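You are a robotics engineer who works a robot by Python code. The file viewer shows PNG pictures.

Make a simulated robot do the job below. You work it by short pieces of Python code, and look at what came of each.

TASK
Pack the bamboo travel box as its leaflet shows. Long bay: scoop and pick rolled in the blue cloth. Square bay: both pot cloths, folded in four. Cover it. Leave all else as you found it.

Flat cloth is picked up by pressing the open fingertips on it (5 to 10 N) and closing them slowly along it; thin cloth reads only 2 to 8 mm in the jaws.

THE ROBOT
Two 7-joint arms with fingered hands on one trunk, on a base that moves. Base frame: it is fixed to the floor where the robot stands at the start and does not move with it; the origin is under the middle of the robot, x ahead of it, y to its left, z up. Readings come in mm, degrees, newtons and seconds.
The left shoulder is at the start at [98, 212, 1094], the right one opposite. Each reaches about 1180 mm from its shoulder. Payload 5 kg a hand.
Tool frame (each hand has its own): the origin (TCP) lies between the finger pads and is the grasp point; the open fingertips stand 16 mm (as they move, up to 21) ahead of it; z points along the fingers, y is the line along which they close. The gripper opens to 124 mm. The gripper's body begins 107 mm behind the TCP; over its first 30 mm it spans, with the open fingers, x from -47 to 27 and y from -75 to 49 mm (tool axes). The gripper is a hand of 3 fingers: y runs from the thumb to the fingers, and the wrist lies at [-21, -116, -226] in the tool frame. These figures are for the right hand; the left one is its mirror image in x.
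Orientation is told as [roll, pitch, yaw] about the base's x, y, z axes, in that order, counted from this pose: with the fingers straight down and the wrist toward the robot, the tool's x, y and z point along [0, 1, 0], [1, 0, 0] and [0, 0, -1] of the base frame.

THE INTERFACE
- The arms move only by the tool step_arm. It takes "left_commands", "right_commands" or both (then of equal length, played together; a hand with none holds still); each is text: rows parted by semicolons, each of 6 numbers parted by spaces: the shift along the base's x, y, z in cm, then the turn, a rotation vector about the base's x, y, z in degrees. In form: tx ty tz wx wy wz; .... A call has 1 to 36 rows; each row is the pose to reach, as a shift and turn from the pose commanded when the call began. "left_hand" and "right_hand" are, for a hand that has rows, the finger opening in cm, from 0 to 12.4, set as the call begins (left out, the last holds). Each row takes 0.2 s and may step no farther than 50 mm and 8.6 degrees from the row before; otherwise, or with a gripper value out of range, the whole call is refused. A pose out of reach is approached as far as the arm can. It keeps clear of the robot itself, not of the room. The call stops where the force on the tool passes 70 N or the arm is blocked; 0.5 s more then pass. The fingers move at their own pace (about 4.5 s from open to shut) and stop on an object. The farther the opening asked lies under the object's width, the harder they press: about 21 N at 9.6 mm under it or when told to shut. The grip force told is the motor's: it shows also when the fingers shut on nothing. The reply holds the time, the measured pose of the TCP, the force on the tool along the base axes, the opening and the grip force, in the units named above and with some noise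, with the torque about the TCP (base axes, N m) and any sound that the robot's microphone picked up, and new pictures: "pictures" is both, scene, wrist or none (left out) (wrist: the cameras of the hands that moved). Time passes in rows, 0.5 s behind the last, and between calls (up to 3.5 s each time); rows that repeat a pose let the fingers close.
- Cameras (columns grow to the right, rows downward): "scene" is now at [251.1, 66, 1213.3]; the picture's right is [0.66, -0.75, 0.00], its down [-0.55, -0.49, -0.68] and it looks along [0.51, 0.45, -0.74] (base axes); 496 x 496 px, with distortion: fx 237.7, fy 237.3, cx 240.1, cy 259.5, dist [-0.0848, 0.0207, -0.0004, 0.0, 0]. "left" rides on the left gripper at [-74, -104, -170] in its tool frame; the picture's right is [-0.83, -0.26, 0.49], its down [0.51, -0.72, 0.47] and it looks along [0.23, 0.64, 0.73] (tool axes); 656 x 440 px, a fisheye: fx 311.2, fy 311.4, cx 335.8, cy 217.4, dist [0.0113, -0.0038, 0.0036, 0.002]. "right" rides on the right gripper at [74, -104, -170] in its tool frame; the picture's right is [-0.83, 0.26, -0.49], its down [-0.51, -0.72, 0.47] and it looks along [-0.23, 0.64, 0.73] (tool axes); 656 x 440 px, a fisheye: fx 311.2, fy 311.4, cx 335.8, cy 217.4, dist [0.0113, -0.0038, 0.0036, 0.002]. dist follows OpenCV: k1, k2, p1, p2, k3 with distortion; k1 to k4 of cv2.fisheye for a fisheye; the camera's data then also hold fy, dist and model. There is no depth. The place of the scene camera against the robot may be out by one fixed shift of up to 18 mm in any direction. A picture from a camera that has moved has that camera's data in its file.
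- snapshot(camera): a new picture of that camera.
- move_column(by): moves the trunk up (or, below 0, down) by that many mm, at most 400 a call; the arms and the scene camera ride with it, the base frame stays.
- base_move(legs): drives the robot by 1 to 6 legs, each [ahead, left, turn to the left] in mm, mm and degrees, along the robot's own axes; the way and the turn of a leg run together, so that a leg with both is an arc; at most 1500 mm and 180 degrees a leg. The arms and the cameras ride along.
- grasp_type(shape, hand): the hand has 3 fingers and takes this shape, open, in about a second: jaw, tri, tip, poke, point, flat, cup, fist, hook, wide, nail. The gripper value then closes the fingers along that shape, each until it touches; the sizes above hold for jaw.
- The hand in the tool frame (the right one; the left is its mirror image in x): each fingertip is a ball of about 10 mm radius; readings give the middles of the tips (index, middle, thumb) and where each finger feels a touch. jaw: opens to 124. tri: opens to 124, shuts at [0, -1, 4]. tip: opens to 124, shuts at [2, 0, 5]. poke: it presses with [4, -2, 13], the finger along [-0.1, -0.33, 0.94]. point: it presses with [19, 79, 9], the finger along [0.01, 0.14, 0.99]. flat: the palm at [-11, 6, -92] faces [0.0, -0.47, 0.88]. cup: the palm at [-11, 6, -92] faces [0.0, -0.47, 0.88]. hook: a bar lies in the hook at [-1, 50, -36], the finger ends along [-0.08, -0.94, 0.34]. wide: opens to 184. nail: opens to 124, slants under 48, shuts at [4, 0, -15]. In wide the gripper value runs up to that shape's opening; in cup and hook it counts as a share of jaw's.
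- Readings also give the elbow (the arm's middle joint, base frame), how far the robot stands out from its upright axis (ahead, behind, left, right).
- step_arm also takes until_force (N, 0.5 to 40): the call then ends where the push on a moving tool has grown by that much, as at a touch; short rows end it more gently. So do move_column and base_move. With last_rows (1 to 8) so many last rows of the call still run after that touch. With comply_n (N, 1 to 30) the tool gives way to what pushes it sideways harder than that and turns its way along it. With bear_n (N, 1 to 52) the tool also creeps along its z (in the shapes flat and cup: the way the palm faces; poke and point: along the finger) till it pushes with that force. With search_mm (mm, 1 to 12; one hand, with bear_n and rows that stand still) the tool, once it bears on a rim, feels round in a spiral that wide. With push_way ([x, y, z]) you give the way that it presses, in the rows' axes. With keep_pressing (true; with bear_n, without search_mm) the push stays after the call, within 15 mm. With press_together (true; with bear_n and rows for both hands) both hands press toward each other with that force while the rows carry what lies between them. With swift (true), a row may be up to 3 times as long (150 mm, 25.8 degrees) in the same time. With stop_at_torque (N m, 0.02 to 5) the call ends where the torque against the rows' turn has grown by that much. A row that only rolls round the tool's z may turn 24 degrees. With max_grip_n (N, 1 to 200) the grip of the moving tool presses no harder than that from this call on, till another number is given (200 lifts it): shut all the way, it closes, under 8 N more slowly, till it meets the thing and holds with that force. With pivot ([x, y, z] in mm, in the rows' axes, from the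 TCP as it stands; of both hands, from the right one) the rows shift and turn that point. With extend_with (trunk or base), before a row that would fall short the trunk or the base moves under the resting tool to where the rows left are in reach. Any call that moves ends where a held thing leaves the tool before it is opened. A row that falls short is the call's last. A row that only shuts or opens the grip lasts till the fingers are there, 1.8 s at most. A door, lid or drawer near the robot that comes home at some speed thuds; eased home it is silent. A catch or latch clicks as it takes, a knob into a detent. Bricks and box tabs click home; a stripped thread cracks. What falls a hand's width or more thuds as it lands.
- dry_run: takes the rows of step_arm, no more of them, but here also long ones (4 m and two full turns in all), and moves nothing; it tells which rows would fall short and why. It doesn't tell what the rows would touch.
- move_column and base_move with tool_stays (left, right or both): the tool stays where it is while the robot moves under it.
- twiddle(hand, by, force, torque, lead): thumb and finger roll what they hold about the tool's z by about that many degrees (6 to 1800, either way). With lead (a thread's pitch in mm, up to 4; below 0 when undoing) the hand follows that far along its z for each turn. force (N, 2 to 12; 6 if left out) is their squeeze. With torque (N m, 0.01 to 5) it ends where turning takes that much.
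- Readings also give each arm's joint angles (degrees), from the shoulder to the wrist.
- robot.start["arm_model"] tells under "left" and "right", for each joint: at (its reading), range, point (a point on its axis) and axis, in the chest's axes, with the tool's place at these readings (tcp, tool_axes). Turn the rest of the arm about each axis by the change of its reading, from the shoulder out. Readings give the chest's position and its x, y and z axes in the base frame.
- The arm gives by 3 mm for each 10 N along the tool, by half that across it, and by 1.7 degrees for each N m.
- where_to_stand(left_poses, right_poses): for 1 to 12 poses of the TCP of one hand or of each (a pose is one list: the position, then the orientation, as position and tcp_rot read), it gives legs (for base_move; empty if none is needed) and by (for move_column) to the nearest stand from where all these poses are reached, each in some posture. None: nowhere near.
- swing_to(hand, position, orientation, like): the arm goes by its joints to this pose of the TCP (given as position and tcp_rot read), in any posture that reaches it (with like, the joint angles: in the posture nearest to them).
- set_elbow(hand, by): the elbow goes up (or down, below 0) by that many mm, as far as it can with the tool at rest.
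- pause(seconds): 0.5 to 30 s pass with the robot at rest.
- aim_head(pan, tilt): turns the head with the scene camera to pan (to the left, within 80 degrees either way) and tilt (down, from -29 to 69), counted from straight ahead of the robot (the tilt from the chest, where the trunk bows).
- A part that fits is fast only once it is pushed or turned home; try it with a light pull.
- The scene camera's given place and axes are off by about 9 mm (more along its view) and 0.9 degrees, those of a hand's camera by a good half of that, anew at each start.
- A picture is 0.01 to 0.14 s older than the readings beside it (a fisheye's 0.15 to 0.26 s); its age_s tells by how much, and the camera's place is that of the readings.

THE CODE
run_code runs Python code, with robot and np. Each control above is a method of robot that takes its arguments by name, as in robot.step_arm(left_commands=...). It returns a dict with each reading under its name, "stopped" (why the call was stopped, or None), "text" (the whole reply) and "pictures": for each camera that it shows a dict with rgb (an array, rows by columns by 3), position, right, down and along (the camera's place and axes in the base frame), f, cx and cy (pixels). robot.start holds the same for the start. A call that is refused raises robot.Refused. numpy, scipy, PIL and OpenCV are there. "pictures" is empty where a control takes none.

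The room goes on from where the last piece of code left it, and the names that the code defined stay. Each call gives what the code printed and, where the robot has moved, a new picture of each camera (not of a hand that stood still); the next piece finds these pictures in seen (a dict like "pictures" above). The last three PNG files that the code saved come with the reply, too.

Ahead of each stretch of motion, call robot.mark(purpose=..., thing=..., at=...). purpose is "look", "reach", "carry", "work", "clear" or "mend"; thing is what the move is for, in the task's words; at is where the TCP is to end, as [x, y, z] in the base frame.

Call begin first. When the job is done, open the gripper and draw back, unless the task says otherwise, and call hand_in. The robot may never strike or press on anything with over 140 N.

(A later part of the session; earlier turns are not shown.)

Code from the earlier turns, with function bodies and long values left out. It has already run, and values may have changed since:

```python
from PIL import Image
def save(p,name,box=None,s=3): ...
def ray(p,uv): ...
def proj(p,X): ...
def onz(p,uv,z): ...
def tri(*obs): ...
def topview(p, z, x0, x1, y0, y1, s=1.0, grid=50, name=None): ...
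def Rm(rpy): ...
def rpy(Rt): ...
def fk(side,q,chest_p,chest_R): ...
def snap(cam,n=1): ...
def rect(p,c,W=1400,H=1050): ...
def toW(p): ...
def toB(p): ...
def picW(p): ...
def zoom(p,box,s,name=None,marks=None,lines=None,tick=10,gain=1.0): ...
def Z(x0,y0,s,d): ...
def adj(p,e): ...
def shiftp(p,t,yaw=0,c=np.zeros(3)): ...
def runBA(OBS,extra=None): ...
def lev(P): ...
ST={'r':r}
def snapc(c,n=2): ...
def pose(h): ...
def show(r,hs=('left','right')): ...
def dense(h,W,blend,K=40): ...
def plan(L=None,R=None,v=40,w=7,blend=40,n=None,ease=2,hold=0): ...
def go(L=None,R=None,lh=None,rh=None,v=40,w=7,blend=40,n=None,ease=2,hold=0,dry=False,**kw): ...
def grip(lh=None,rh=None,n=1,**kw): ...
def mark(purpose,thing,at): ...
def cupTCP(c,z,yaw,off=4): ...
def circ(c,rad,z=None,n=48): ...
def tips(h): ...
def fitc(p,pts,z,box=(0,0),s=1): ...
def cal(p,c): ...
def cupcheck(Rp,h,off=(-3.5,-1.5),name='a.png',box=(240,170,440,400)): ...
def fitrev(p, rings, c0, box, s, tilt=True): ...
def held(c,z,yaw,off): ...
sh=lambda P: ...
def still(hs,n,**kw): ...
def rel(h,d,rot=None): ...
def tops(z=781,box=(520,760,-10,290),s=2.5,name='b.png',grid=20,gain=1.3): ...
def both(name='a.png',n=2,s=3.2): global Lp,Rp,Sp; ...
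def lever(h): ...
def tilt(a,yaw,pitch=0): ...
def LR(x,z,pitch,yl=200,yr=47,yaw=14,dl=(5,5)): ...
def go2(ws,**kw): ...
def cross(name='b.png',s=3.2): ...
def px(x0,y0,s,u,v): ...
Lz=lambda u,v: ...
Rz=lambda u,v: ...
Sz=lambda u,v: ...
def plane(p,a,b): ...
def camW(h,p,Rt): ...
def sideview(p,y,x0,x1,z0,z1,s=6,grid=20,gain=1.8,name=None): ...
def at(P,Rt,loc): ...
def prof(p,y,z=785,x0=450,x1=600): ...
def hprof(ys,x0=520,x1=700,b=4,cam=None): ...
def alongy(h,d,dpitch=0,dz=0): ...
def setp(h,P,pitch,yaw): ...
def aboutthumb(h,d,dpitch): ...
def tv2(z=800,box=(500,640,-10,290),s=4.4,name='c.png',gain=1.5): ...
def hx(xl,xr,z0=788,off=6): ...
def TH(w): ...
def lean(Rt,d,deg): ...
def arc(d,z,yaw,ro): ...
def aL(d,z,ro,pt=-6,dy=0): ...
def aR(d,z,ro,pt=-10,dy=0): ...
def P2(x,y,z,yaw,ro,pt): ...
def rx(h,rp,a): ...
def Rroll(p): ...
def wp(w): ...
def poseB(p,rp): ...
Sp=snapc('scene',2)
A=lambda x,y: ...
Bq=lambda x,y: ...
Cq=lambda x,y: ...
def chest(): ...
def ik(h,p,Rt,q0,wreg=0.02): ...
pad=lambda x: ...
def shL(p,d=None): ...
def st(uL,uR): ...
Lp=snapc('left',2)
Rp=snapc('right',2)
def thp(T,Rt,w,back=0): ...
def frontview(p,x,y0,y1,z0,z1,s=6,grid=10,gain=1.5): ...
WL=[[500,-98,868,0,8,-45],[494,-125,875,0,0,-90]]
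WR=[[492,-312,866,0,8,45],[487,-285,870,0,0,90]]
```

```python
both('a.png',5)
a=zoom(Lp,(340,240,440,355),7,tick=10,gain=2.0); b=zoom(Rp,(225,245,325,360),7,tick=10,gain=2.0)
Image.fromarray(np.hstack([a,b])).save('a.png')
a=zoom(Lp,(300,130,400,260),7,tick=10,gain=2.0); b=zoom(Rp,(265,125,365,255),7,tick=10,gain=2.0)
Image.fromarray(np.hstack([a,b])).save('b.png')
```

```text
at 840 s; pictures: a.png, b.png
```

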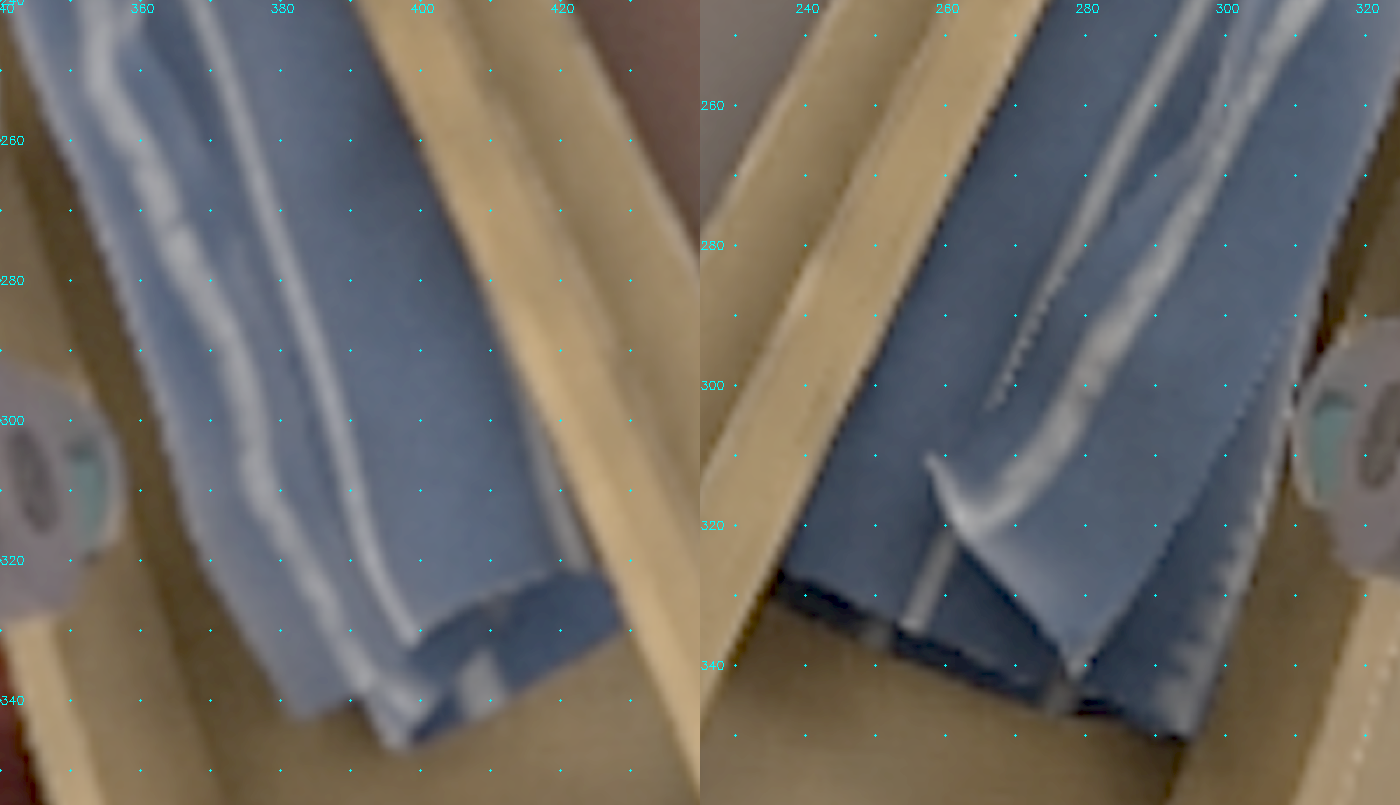

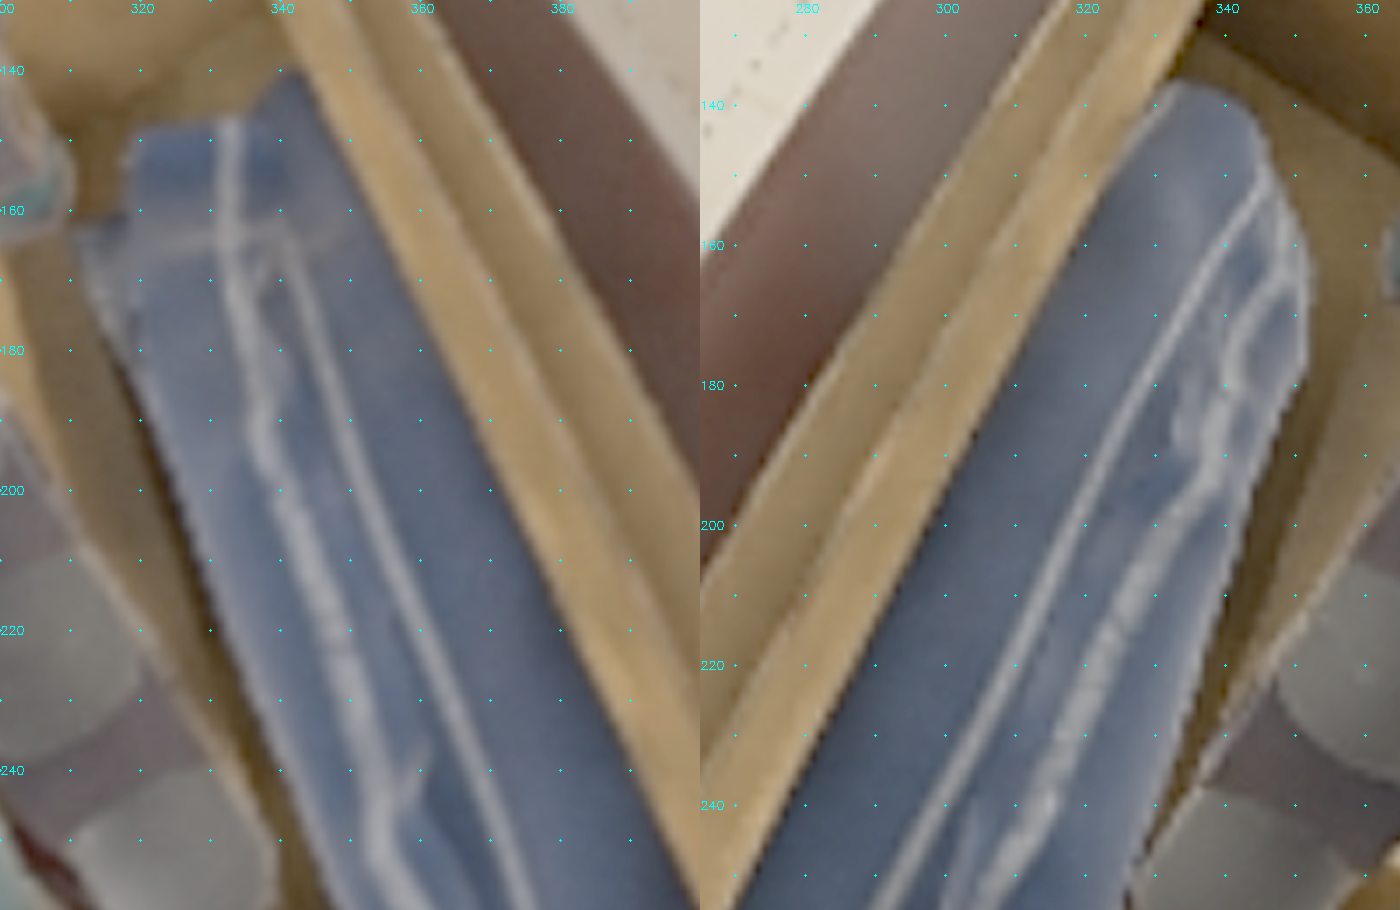

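```python
mark('work','blue cloth',[492,-205,812])
r=go(L=[[485,-131,845,0,0,-90]],R=[[473,-282,842,0,0,88]],n=4,ease=1,hold=1,lh=40,rh=40)
r=go(L=[[485,-131,815,0,0,-90]],R=[[473,-282,812,0,0,88]],n=7,ease=0.5,until_force=1.8)
print(tips('left'),tips('right'))
both('a.png',2)
```

```text
L p [ 485.5 -130.4  845.2] rpy [  0.1   0.2 -89.9] F [ 0.5  0.2 -0.3] T [-6.  9. -3.] w 36.8 g 0.0 elb [ 147.  240. 1029.]
R p [ 473.  -282.2  842.1] rpy [ 0.1 -0.1 88.2] F [ 0.6  0.4 -0.1] T [-6. 11.  7.] w 38.5 g 0.1 elb [ 144. -673. 1048.]
t 841.0 stopped: None ["left joints allow a turn about the tool's z of: [150.0, -190.0]", "right joints allow a turn about the tool's z of: [190.0, -150.0]"]
L p [ 485.2 -131.4  831.8] rpy [ -0.1  -0.3 -89.9] F [0.3 0.4 0.4] T [-5.  5. -3.] w 38.9 g 0.1 elb [ 144.  238. 1025.]
R p [ 473.2 -282.3  827.5] rpy [ 0.1 -0.1 88.2] F [ 0.4  0.2 -0.2] T [-4.  7.  5.] w 38.5 g 0.0 elb [ 141. -670. 1043.]
t 842.5 stopped: stopped in row 5 (left hand): the force on the tool changed by as much as was asked; the commanded pose now lies on the row's line, as far along as the tool got ["left joints allow a turn about the tool's z of: [150.0, -190.0]", "right joints allow a turn about the tool's z of: [190.0, -150.0]", "stopped in row 5 (left hand): the force on the tool changed by as much as was asked; the commanded pose now lies on the row's line, as far along as the tool got"]
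[[ 484.3 -161.3  827. ]
 [ 497.5 -127.   888.5]
 [ 485.  -100.3  827.6]] [[ 473.4 -253.   822.5]
 [ 485.1 -286.8  884.6]
 [ 472.6 -311.9  823.6]]
at 843 s; pictures: scene, right, left, a.png
```

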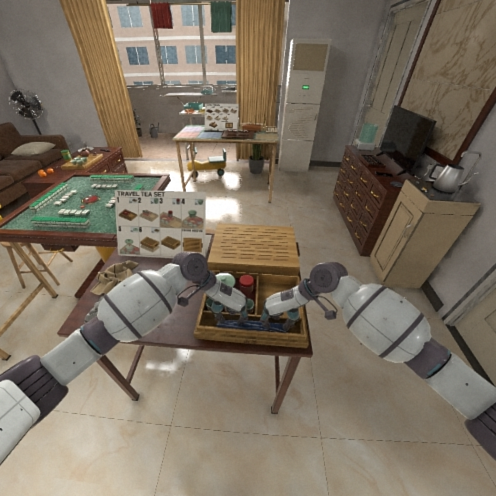

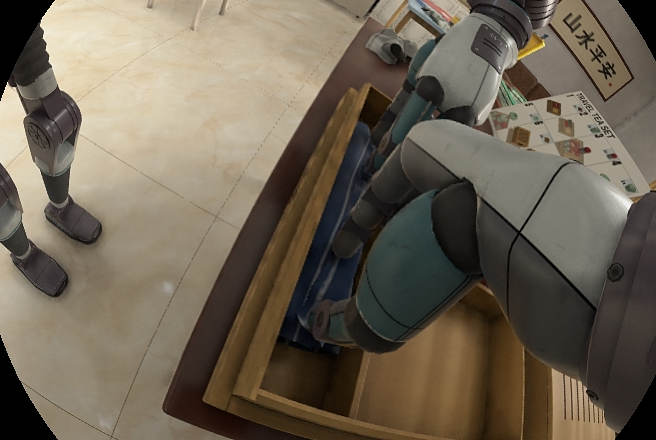

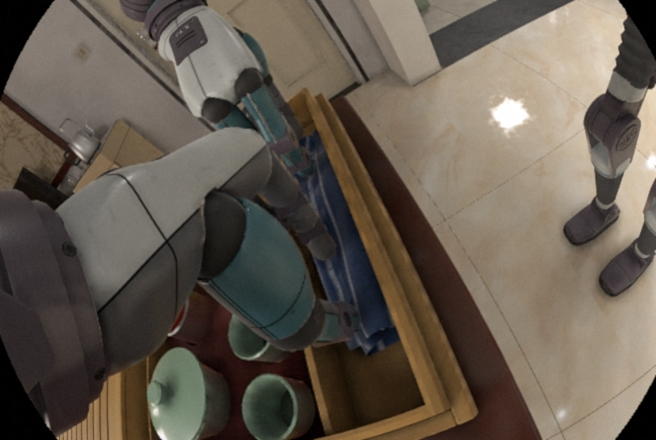

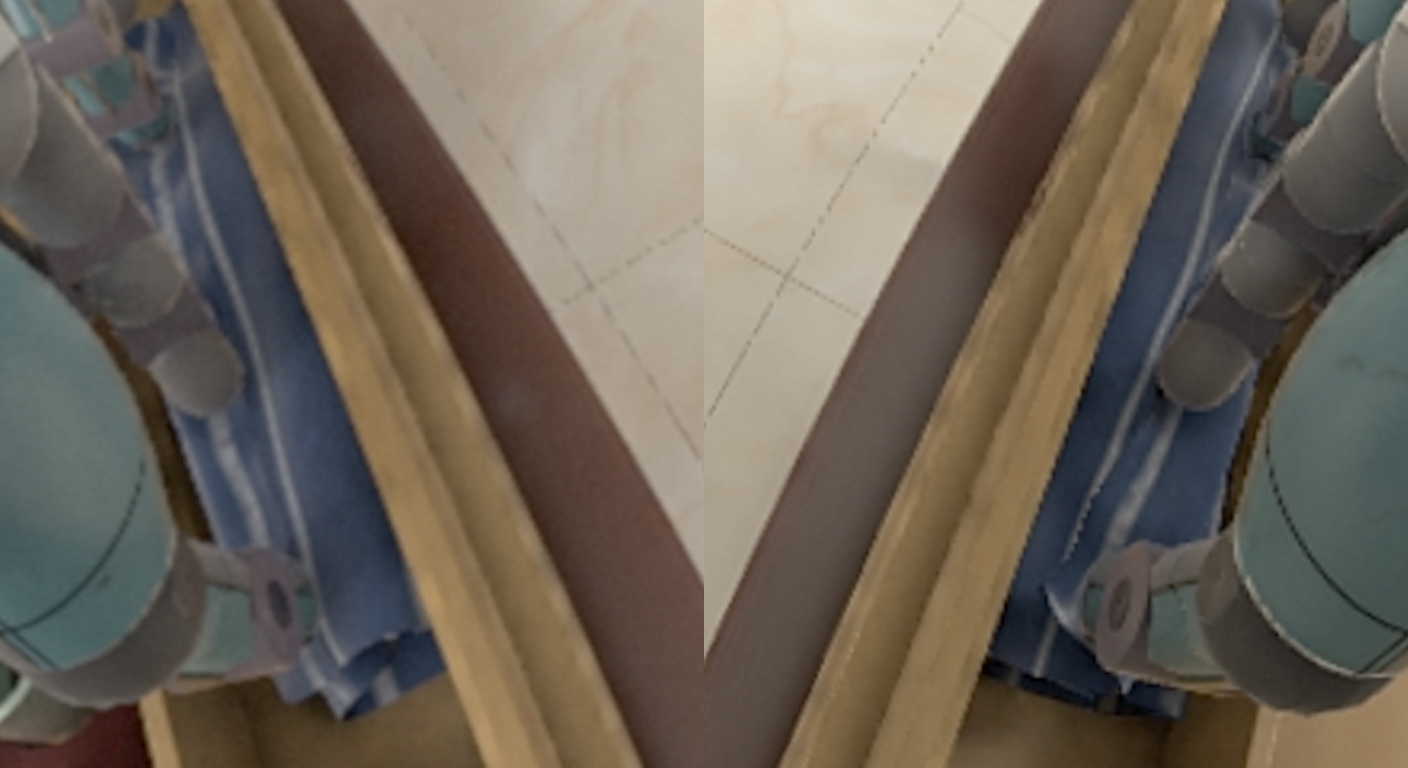

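```python
r=go(L=[[485,-131,830,0,0,-90],[492,-131,829,0,0,-90],[499,-131,824,0,0,-90]],R=[[473,-282,823.5,0,0,88],[481,-282,822,0,0,89],[490,-282,817,0,0,90]],n=12,ease=0.5,hold=2,blend=3,bear_n=2.5)
print(tips('left'),tips('right'))
both('a.png',2)
```

```text
L p [ 498.1 -130.9  824.5] rpy [  0.   -0.1 -90. ] F [-0.  -0.2  2.6] T [-12.   5.  -3.] w 39.0 g 0.0 elb [ 152.  230. 1025.]
R p [ 488.2 -281.   815. ] rpy [-0.3 -0.4 90. ] F [-2.6 -0.1  5.4] T [13.  9. 15.] w 39.0 g 0.1 elb [ 150. -658. 1041.]
t 845.8 stopped: None ['left_touch: [[6.1, 31.2, 15.1], -, -]', 'right_touch: [[-6.7, 31.6, 15.2], -, -]', "left joints allow a turn about the tool's z of: [140.0, -190.0]", "right joints allow a turn about the tool's z of: [190.0, -150.0]"]
[[ 497.2 -160.8  819.6]
 [ 510.3 -126.7  881.2]
 [ 498.   -99.8  820.4]] [[ 486.5 -251.2  810.4]
 [ 499.9 -285.4  872.1]
 [ 487.8 -311.7  811.9]]
at 847 s; pictures: scene, right, left, a.png
```

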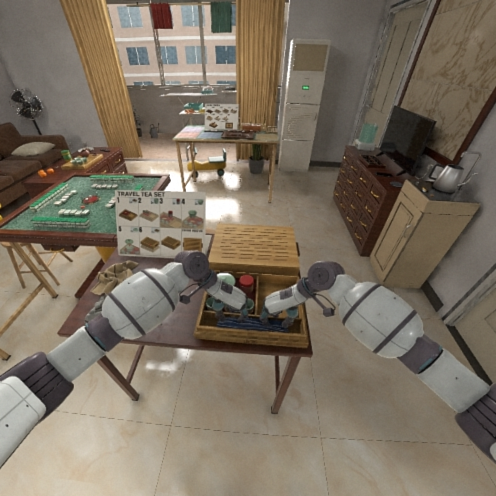

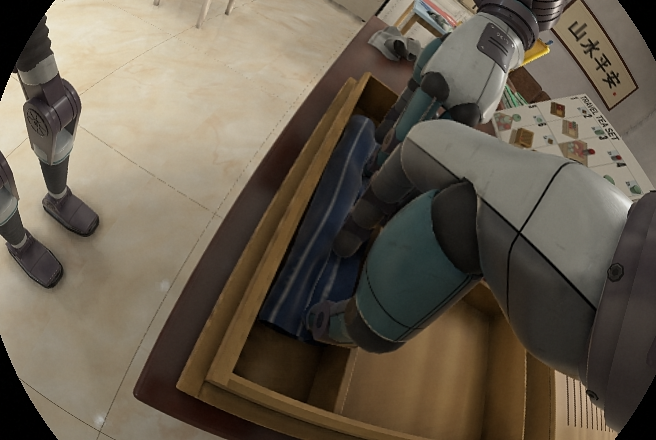

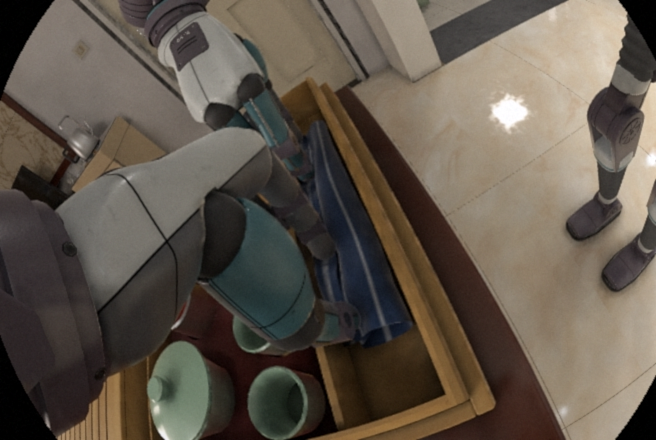

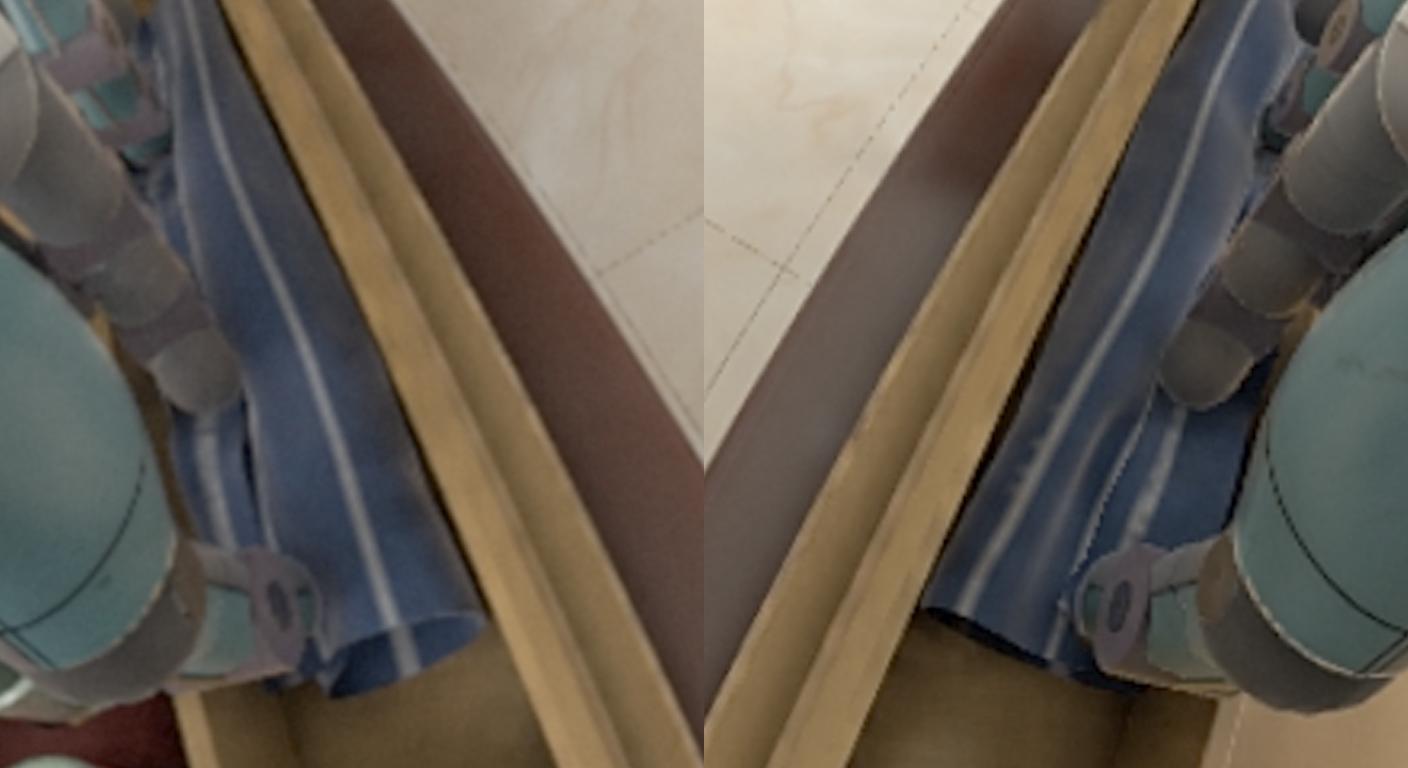

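```python
mark('clear','blue cloth',[490,-205,890])
r=go(L=[[496,-131,845,0,0,-90],[497,-60,890,0,0,-90]],R=[[486,-282,840,0,0,90],[490,-330,885,0,0,90]],v=[10,25],blend=10)
both('a.png',4)
a=zoom(Lp,(310,150,430,290),5.8,tick=10,gain=2.0); b=zoom(Rp,(235,160,355,300),5.8,tick=10,gain=2.0)
Image.fromarray(np.hstack([a,b])).save('a.png')
zoom(Sp,(215,310,295,345),16,'b.png',tick=0,gain=1.6)
tv2(810,(420,540,-380,-60),4.0,'c.png',gain=2)
```

```text
L p [ 496.3 -123.1  846.8] rpy [  0.    0.2 -89.9] F [ 0.5  0.2 -0.5] T [-7. 10. -2.] w 38.2 g 0.0 elb [ 153.  240. 1032.]
R p [ 488.5 -287.8  840.5] rpy [ 0.1  0.3 89.9] F [ 0.4  0.  -0.4] T [2. 8. 6.] w 39.4 g 0.2 elb [ 154. -667. 1050.]
t 848.7 stopped: stopped in row 4 (left hand): the held thing left the tool; the commanded pose is now the measured one ["left joints allow a turn about the tool's z of: [150.0, -190.0]", "right joints allow a turn about the tool's z of: [190.0, -150.0]", 'stopped in row 4 (left hand): the held thing left the tool; the commanded pose is now the measured one']
at 849 s; pictures: scene, right, left, a.png, b.png, c.png
```

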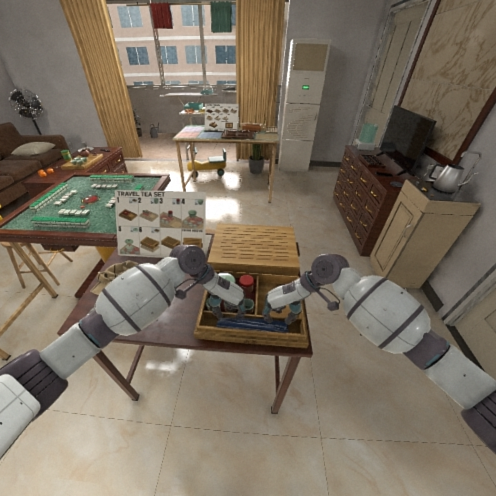

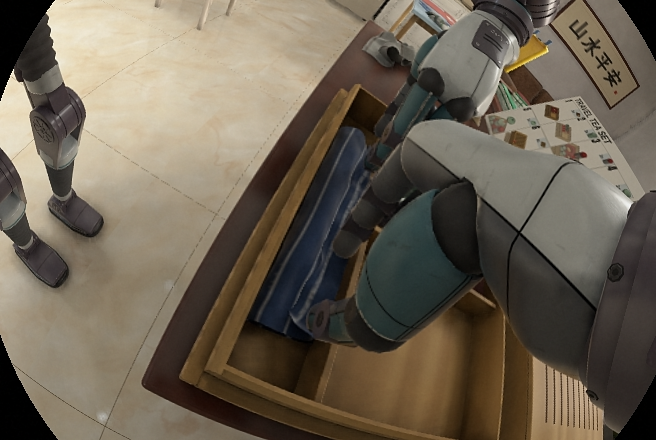

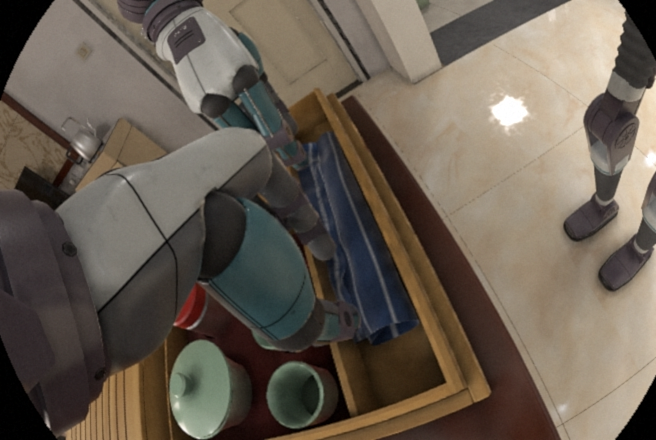

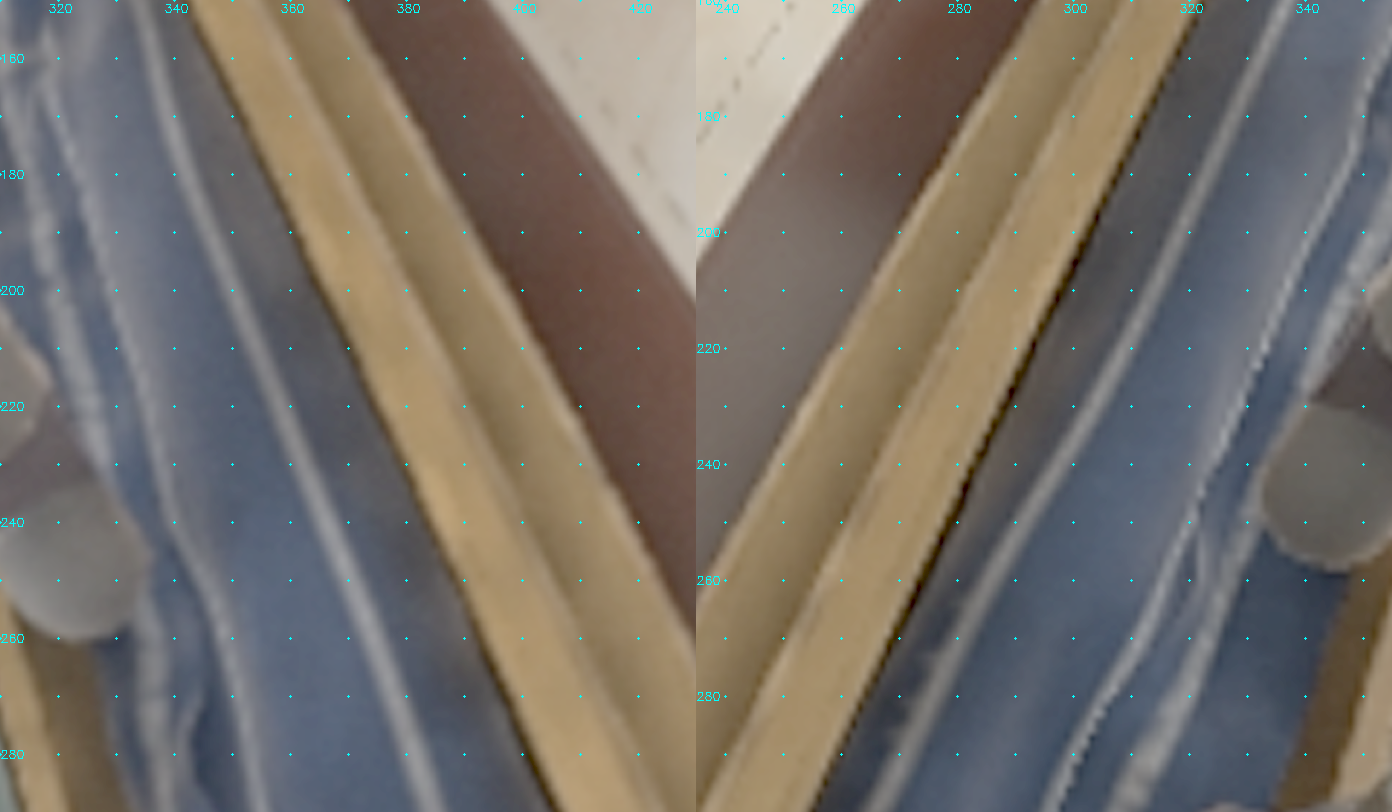

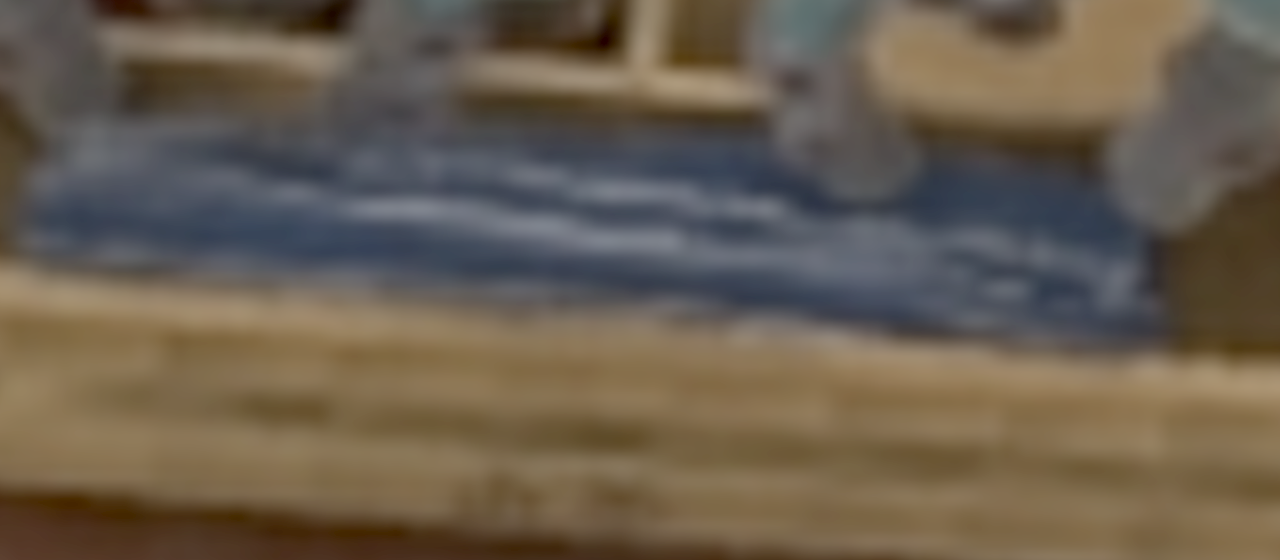

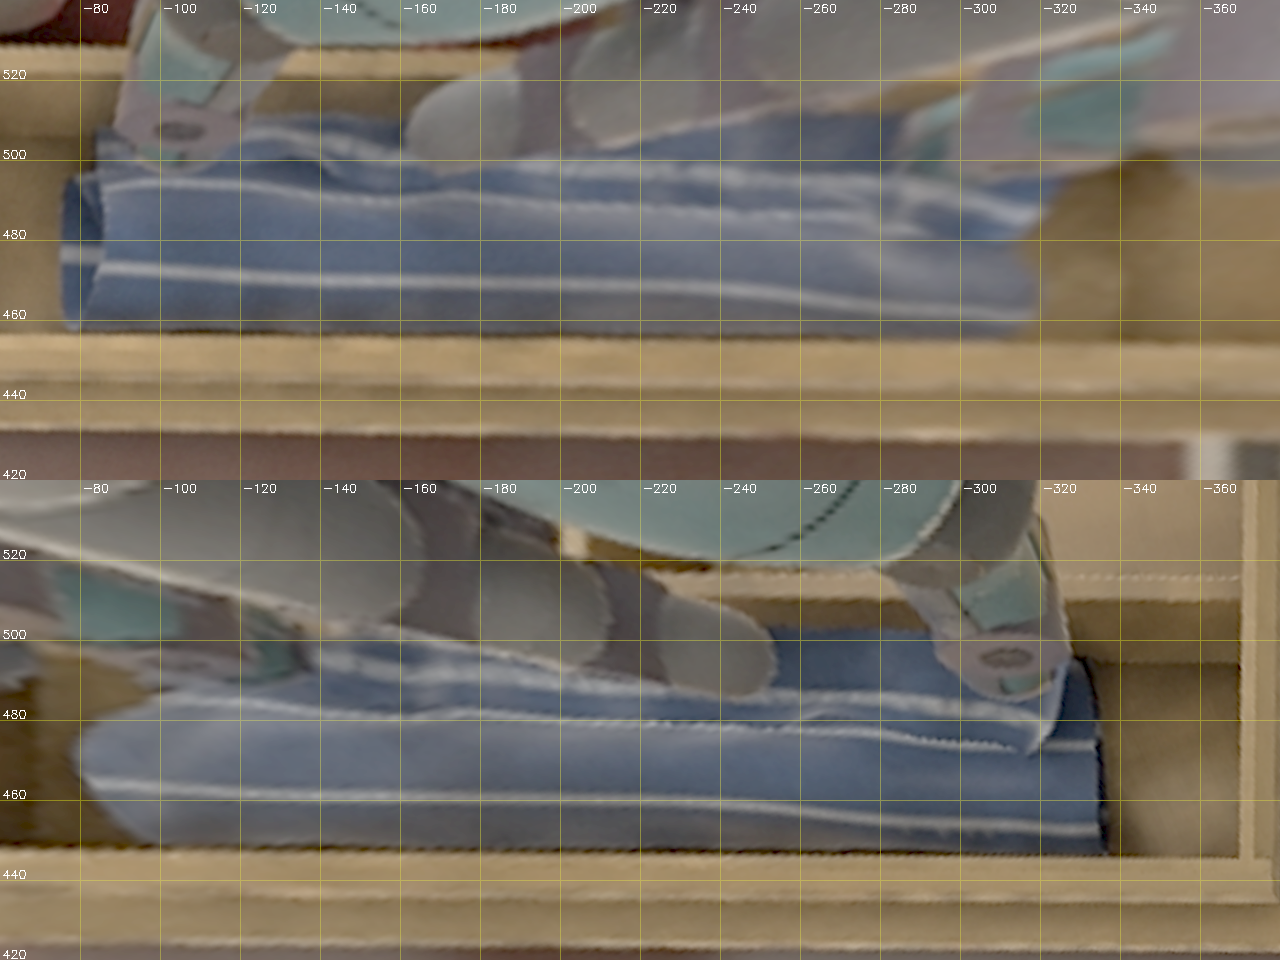

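```python
mark('reach','blue cloth',[484,-310,870])
WL=[[492,-135,880,0,8,-90],[487,-285,880,0,18,-90]]
WR=[[488,-330,880,0,0,85],[470,-470,900,0,0,60]]
print(robot.dry_run(**plan(WL,WR,30,7,30))['text'])
r=go(L=WL,R=WR,v=30,blend=30,lh=30)
print(tips('left'))
both('a.png',4)
Image.fromarray(np.vstack([topview(Lp,812,420,540,-380,-60,4,grid=20),topview(Rp,808,420,540,-380,-60,4,grid=20)])).point(lambda v:255*(v/255)**(1/1.9)).save('c.png')
```

```text
every row is in reach
left fingertips at the last pose, as now bent (base frame): [[419.0, 698.0, 866.0], [436.0, 687.0, 936.0], [476.0, 709.0, 886.0]]
right fingertips at the last pose, as now bent (base frame): [[289.0, 673.0, 895.0], [253.0, 672.0, 957.0], [232.0, 691.0, 896.0]]
L p [ 486.8 -284.7  879.9] rpy [  0.   17.9 -90. ] F [ 0.3  0.1 -0.9] T [-4. 10.  0.] w 32.2 g 0.0 elb [ 245.  103. 1049.]
R p [ 470.3 -469.5  900. ] rpy [-0.1  0.  60. ] F [ 0.4  0.3 -0.2] T [-4.  4.  3.] w 39.6 g 0.1 elb [  42. -794. 1115.]
t 851.0 stopped: None ["left joints allow a turn about the tool's z of: [130.0, -150.0]", "right joints allow a turn about the tool's z of: [120.0, -170.0]"]
[[ 484.6 -306.5  867.6]
 [ 499.5 -298.8  935.1]
 [ 486.7 -258.5  884.7]]
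at 851 s; pictures: scene, right, left, a.png, c.png
```

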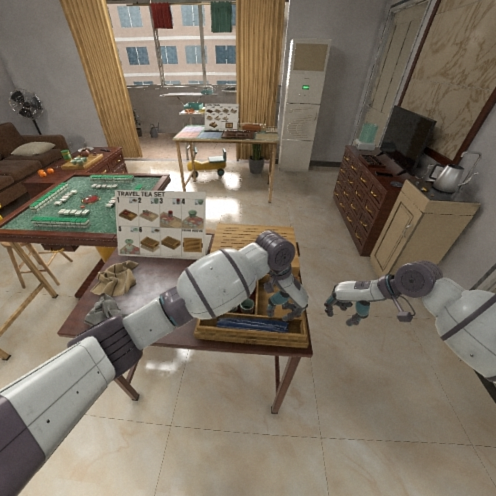

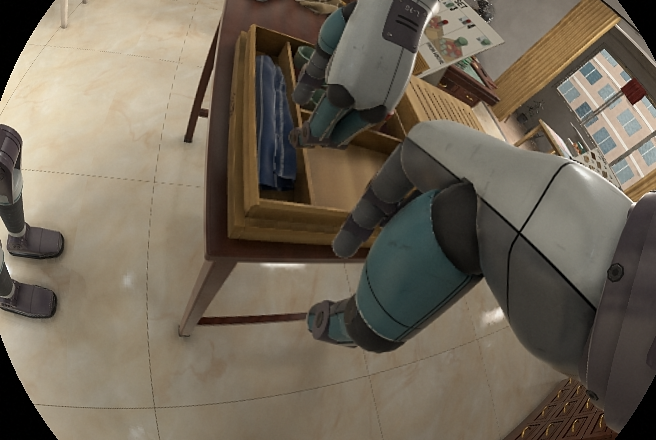

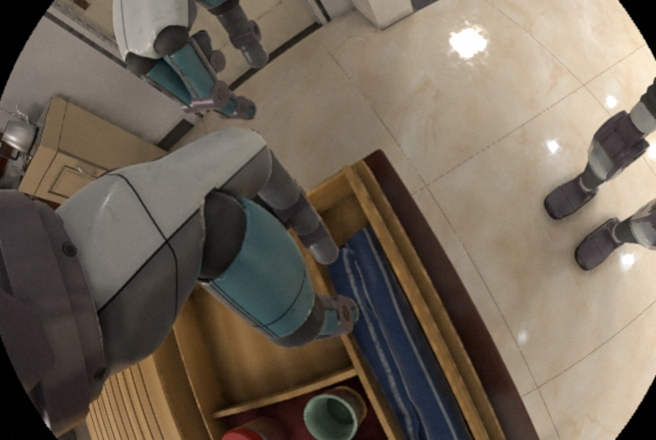

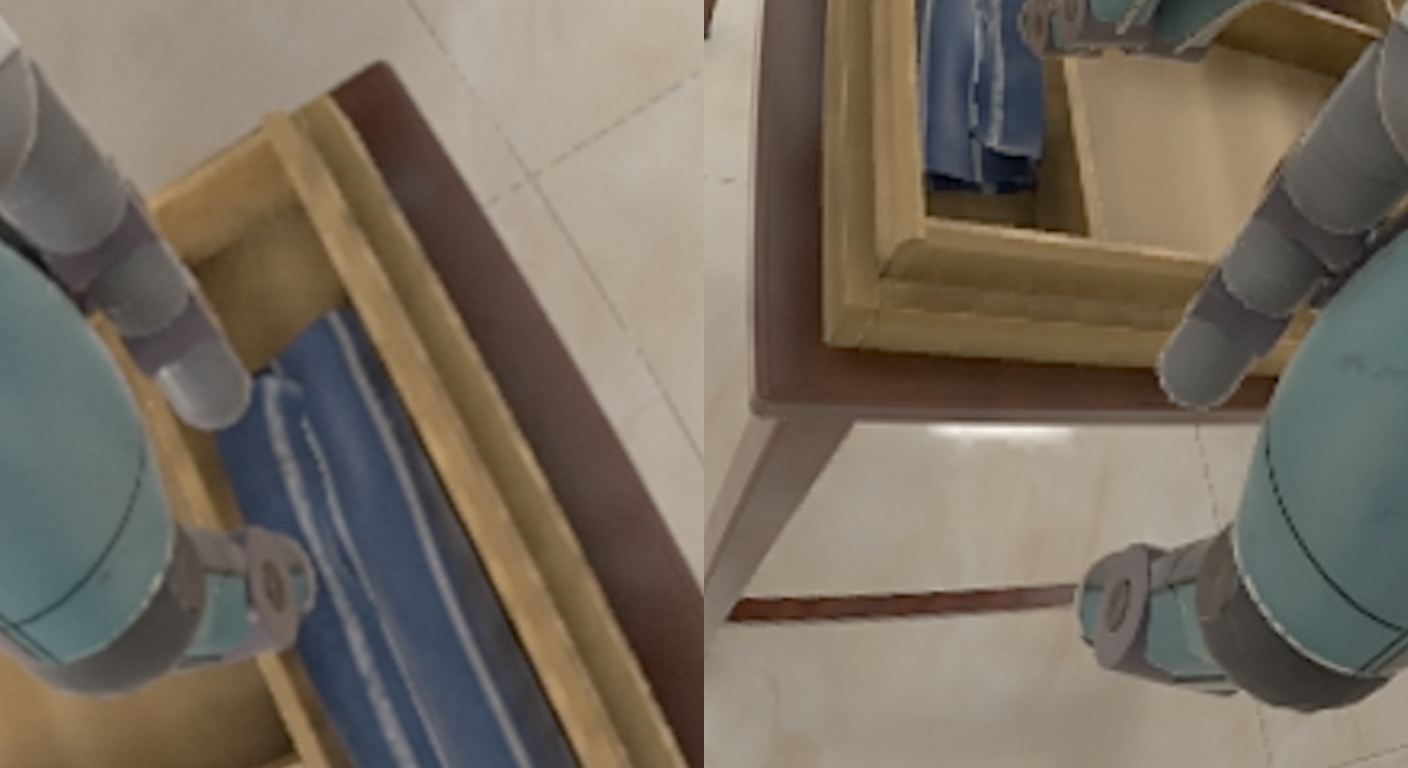

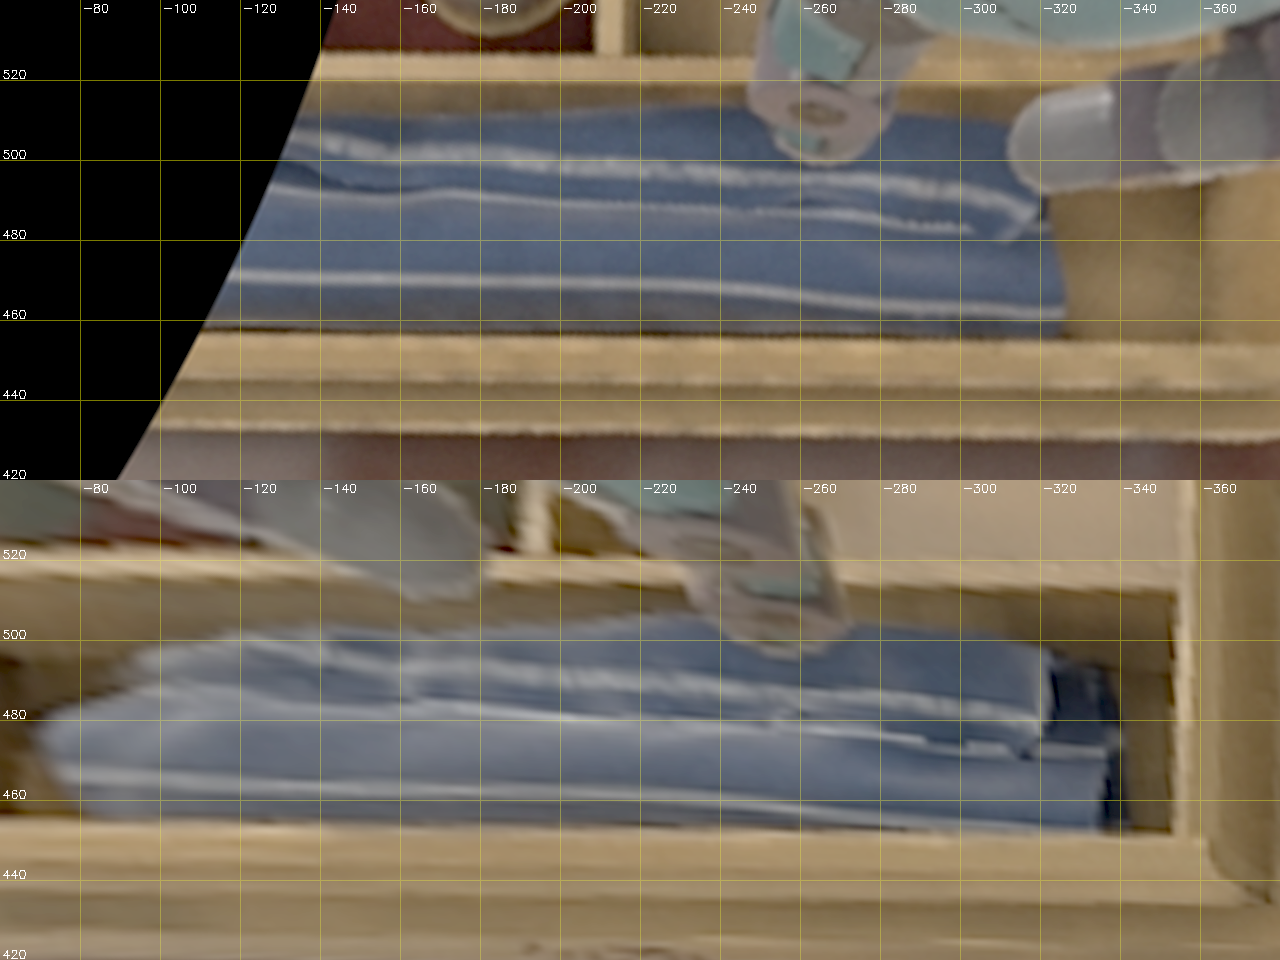

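```python
mark('mend','blue cloth',[495,-262,825])
r=go(L=[[495,-264,842,0,0,-90]],v=20,w=6,lh=40)
r=go(L=[[495,-264,812,0,0,-90]],n=7,ease=0.5,until_force=2.5)
r=still(['left'],4,bear_n=4)
print(tips('left'))
both('a.png',2)
```

```text
L p [ 495.1 -263.7  842.2] rpy [ -0.1   0.4 -90.1] F [ 0.4  0.2 -0.4] T [-7.  6. -1.] w 40.9 g 0.1 elb [ 192.  147. 1015.]
t 852.5 stopped: None ["left joints allow a turn about the tool's z of: [150.0, -170.0]"]
L p [ 495.2 -265.2  820.9] rpy [  0.    0.  -90.1] F [-0.1 -0.3  1.5] T [2. 4. 0.] w 39.8 g 0.0 elb [ 187.  144. 1009.]
t 854.3 stopped: stopped in row 7 (left hand): the force on the tool changed by as much as was asked; the commanded pose now lies on the row's line, as far along as the tool got ["left joints allow a turn about the tool's z of: [150.0, -180.0]", "stopped in row 7 (left hand): the force on the tool changed by as much as was asked; the commanded pose now lies on the row's line, as far along as the tool got"]
L p [ 495.4 -264.3  820.7] rpy [  0.    0.1 -90. ] F [ 0.3 -0.4  4.3] T [13.  7. -2.] w 40.0 g 0.1 elb [ 187.  144. 1009.]
t 855.3 stopped: None ["left joints allow a turn about the tool's z of: [150.0, -180.0]"]
[[ 494.2 -294.3  815.8]
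 [ 508.1 -260.9  877.6]
 [ 495.5 -232.7  816.5]]
at 855 s; pictures: scene, left, a.png
```

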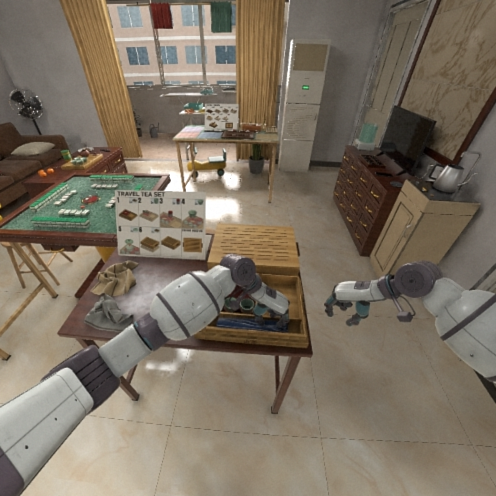

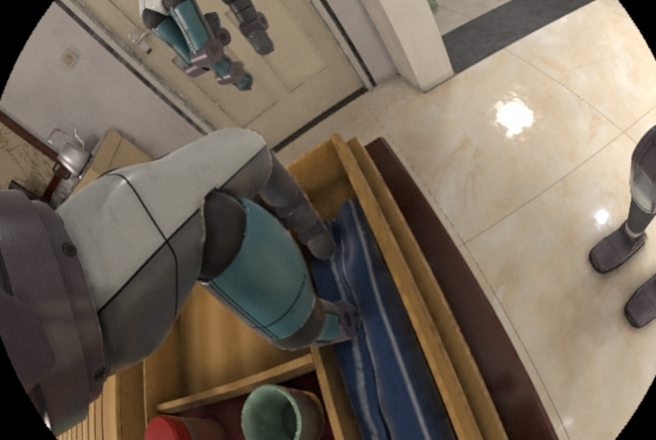

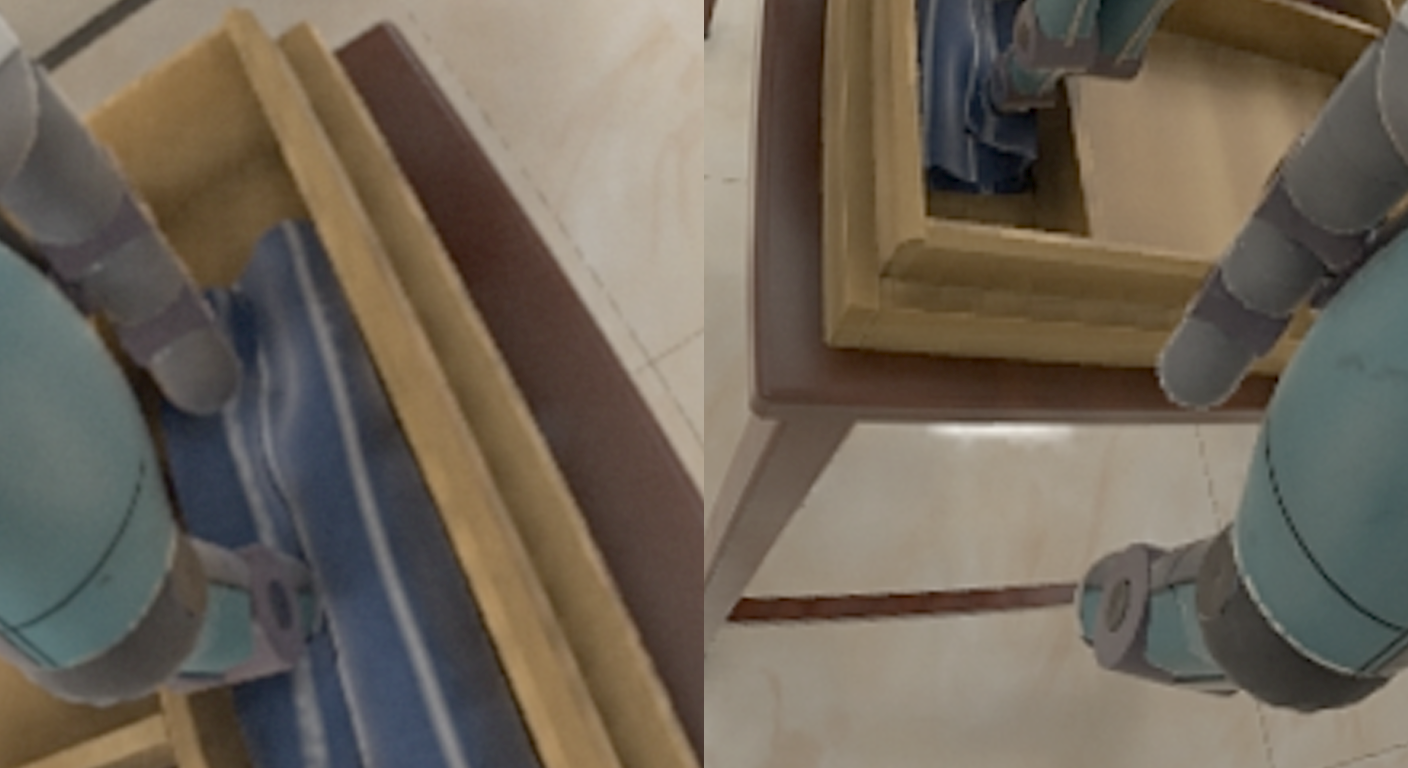

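```python
Rt=Rm([0,3.5,-90]); T=tips('left')[2]
r=go(L=[at(T,Rt,ST['r']['left_fingertips'][2])],n=2,ease=0.5,hold=2,bear_n=4)
lever('left')
p,Rt=pose('left')
r=go(L=[(p+[0,17,0],Rm([0,2,-90]))],n=9,ease=0.5,hold=2,bear_n=4,lh=0,max_grip_n=8)
print(tips('left'))
both('a.png',2)
```

```text
L p [ 494.8 -264.7  818.6] rpy [  0.2   3.3 -90.1] F [ 0.3 -0.4  1.1] T [-2.  8. -1.] w 40.6 g 0.1 elb [ 193.  139. 1013.]
t 856.3 stopped: None ["left joints allow a turn about the tool's z of: [150.0, -170.0]"]
left Ftool [ 0.3  0.3 -1.1] load centre y_t 18.2
L p [ 494.8 -248.1  819.5] rpy [  0.1   1.7 -89.6] F [ 0.3 -0.4  1.2] T [-6.  6. -1.] w 9.8 g 8.1 elb [ 185.  153. 1012.]
t 859.1 stopped: None ["left joints allow a turn about the tool's z of: [150.0, -180.0]"]
[[ 493.2 -268.4  814.7]
 [ 507.4 -245.4  883.5]
 [ 494.6 -246.2  817.8]]
at 859 s; pictures: scene, left, a.png
```

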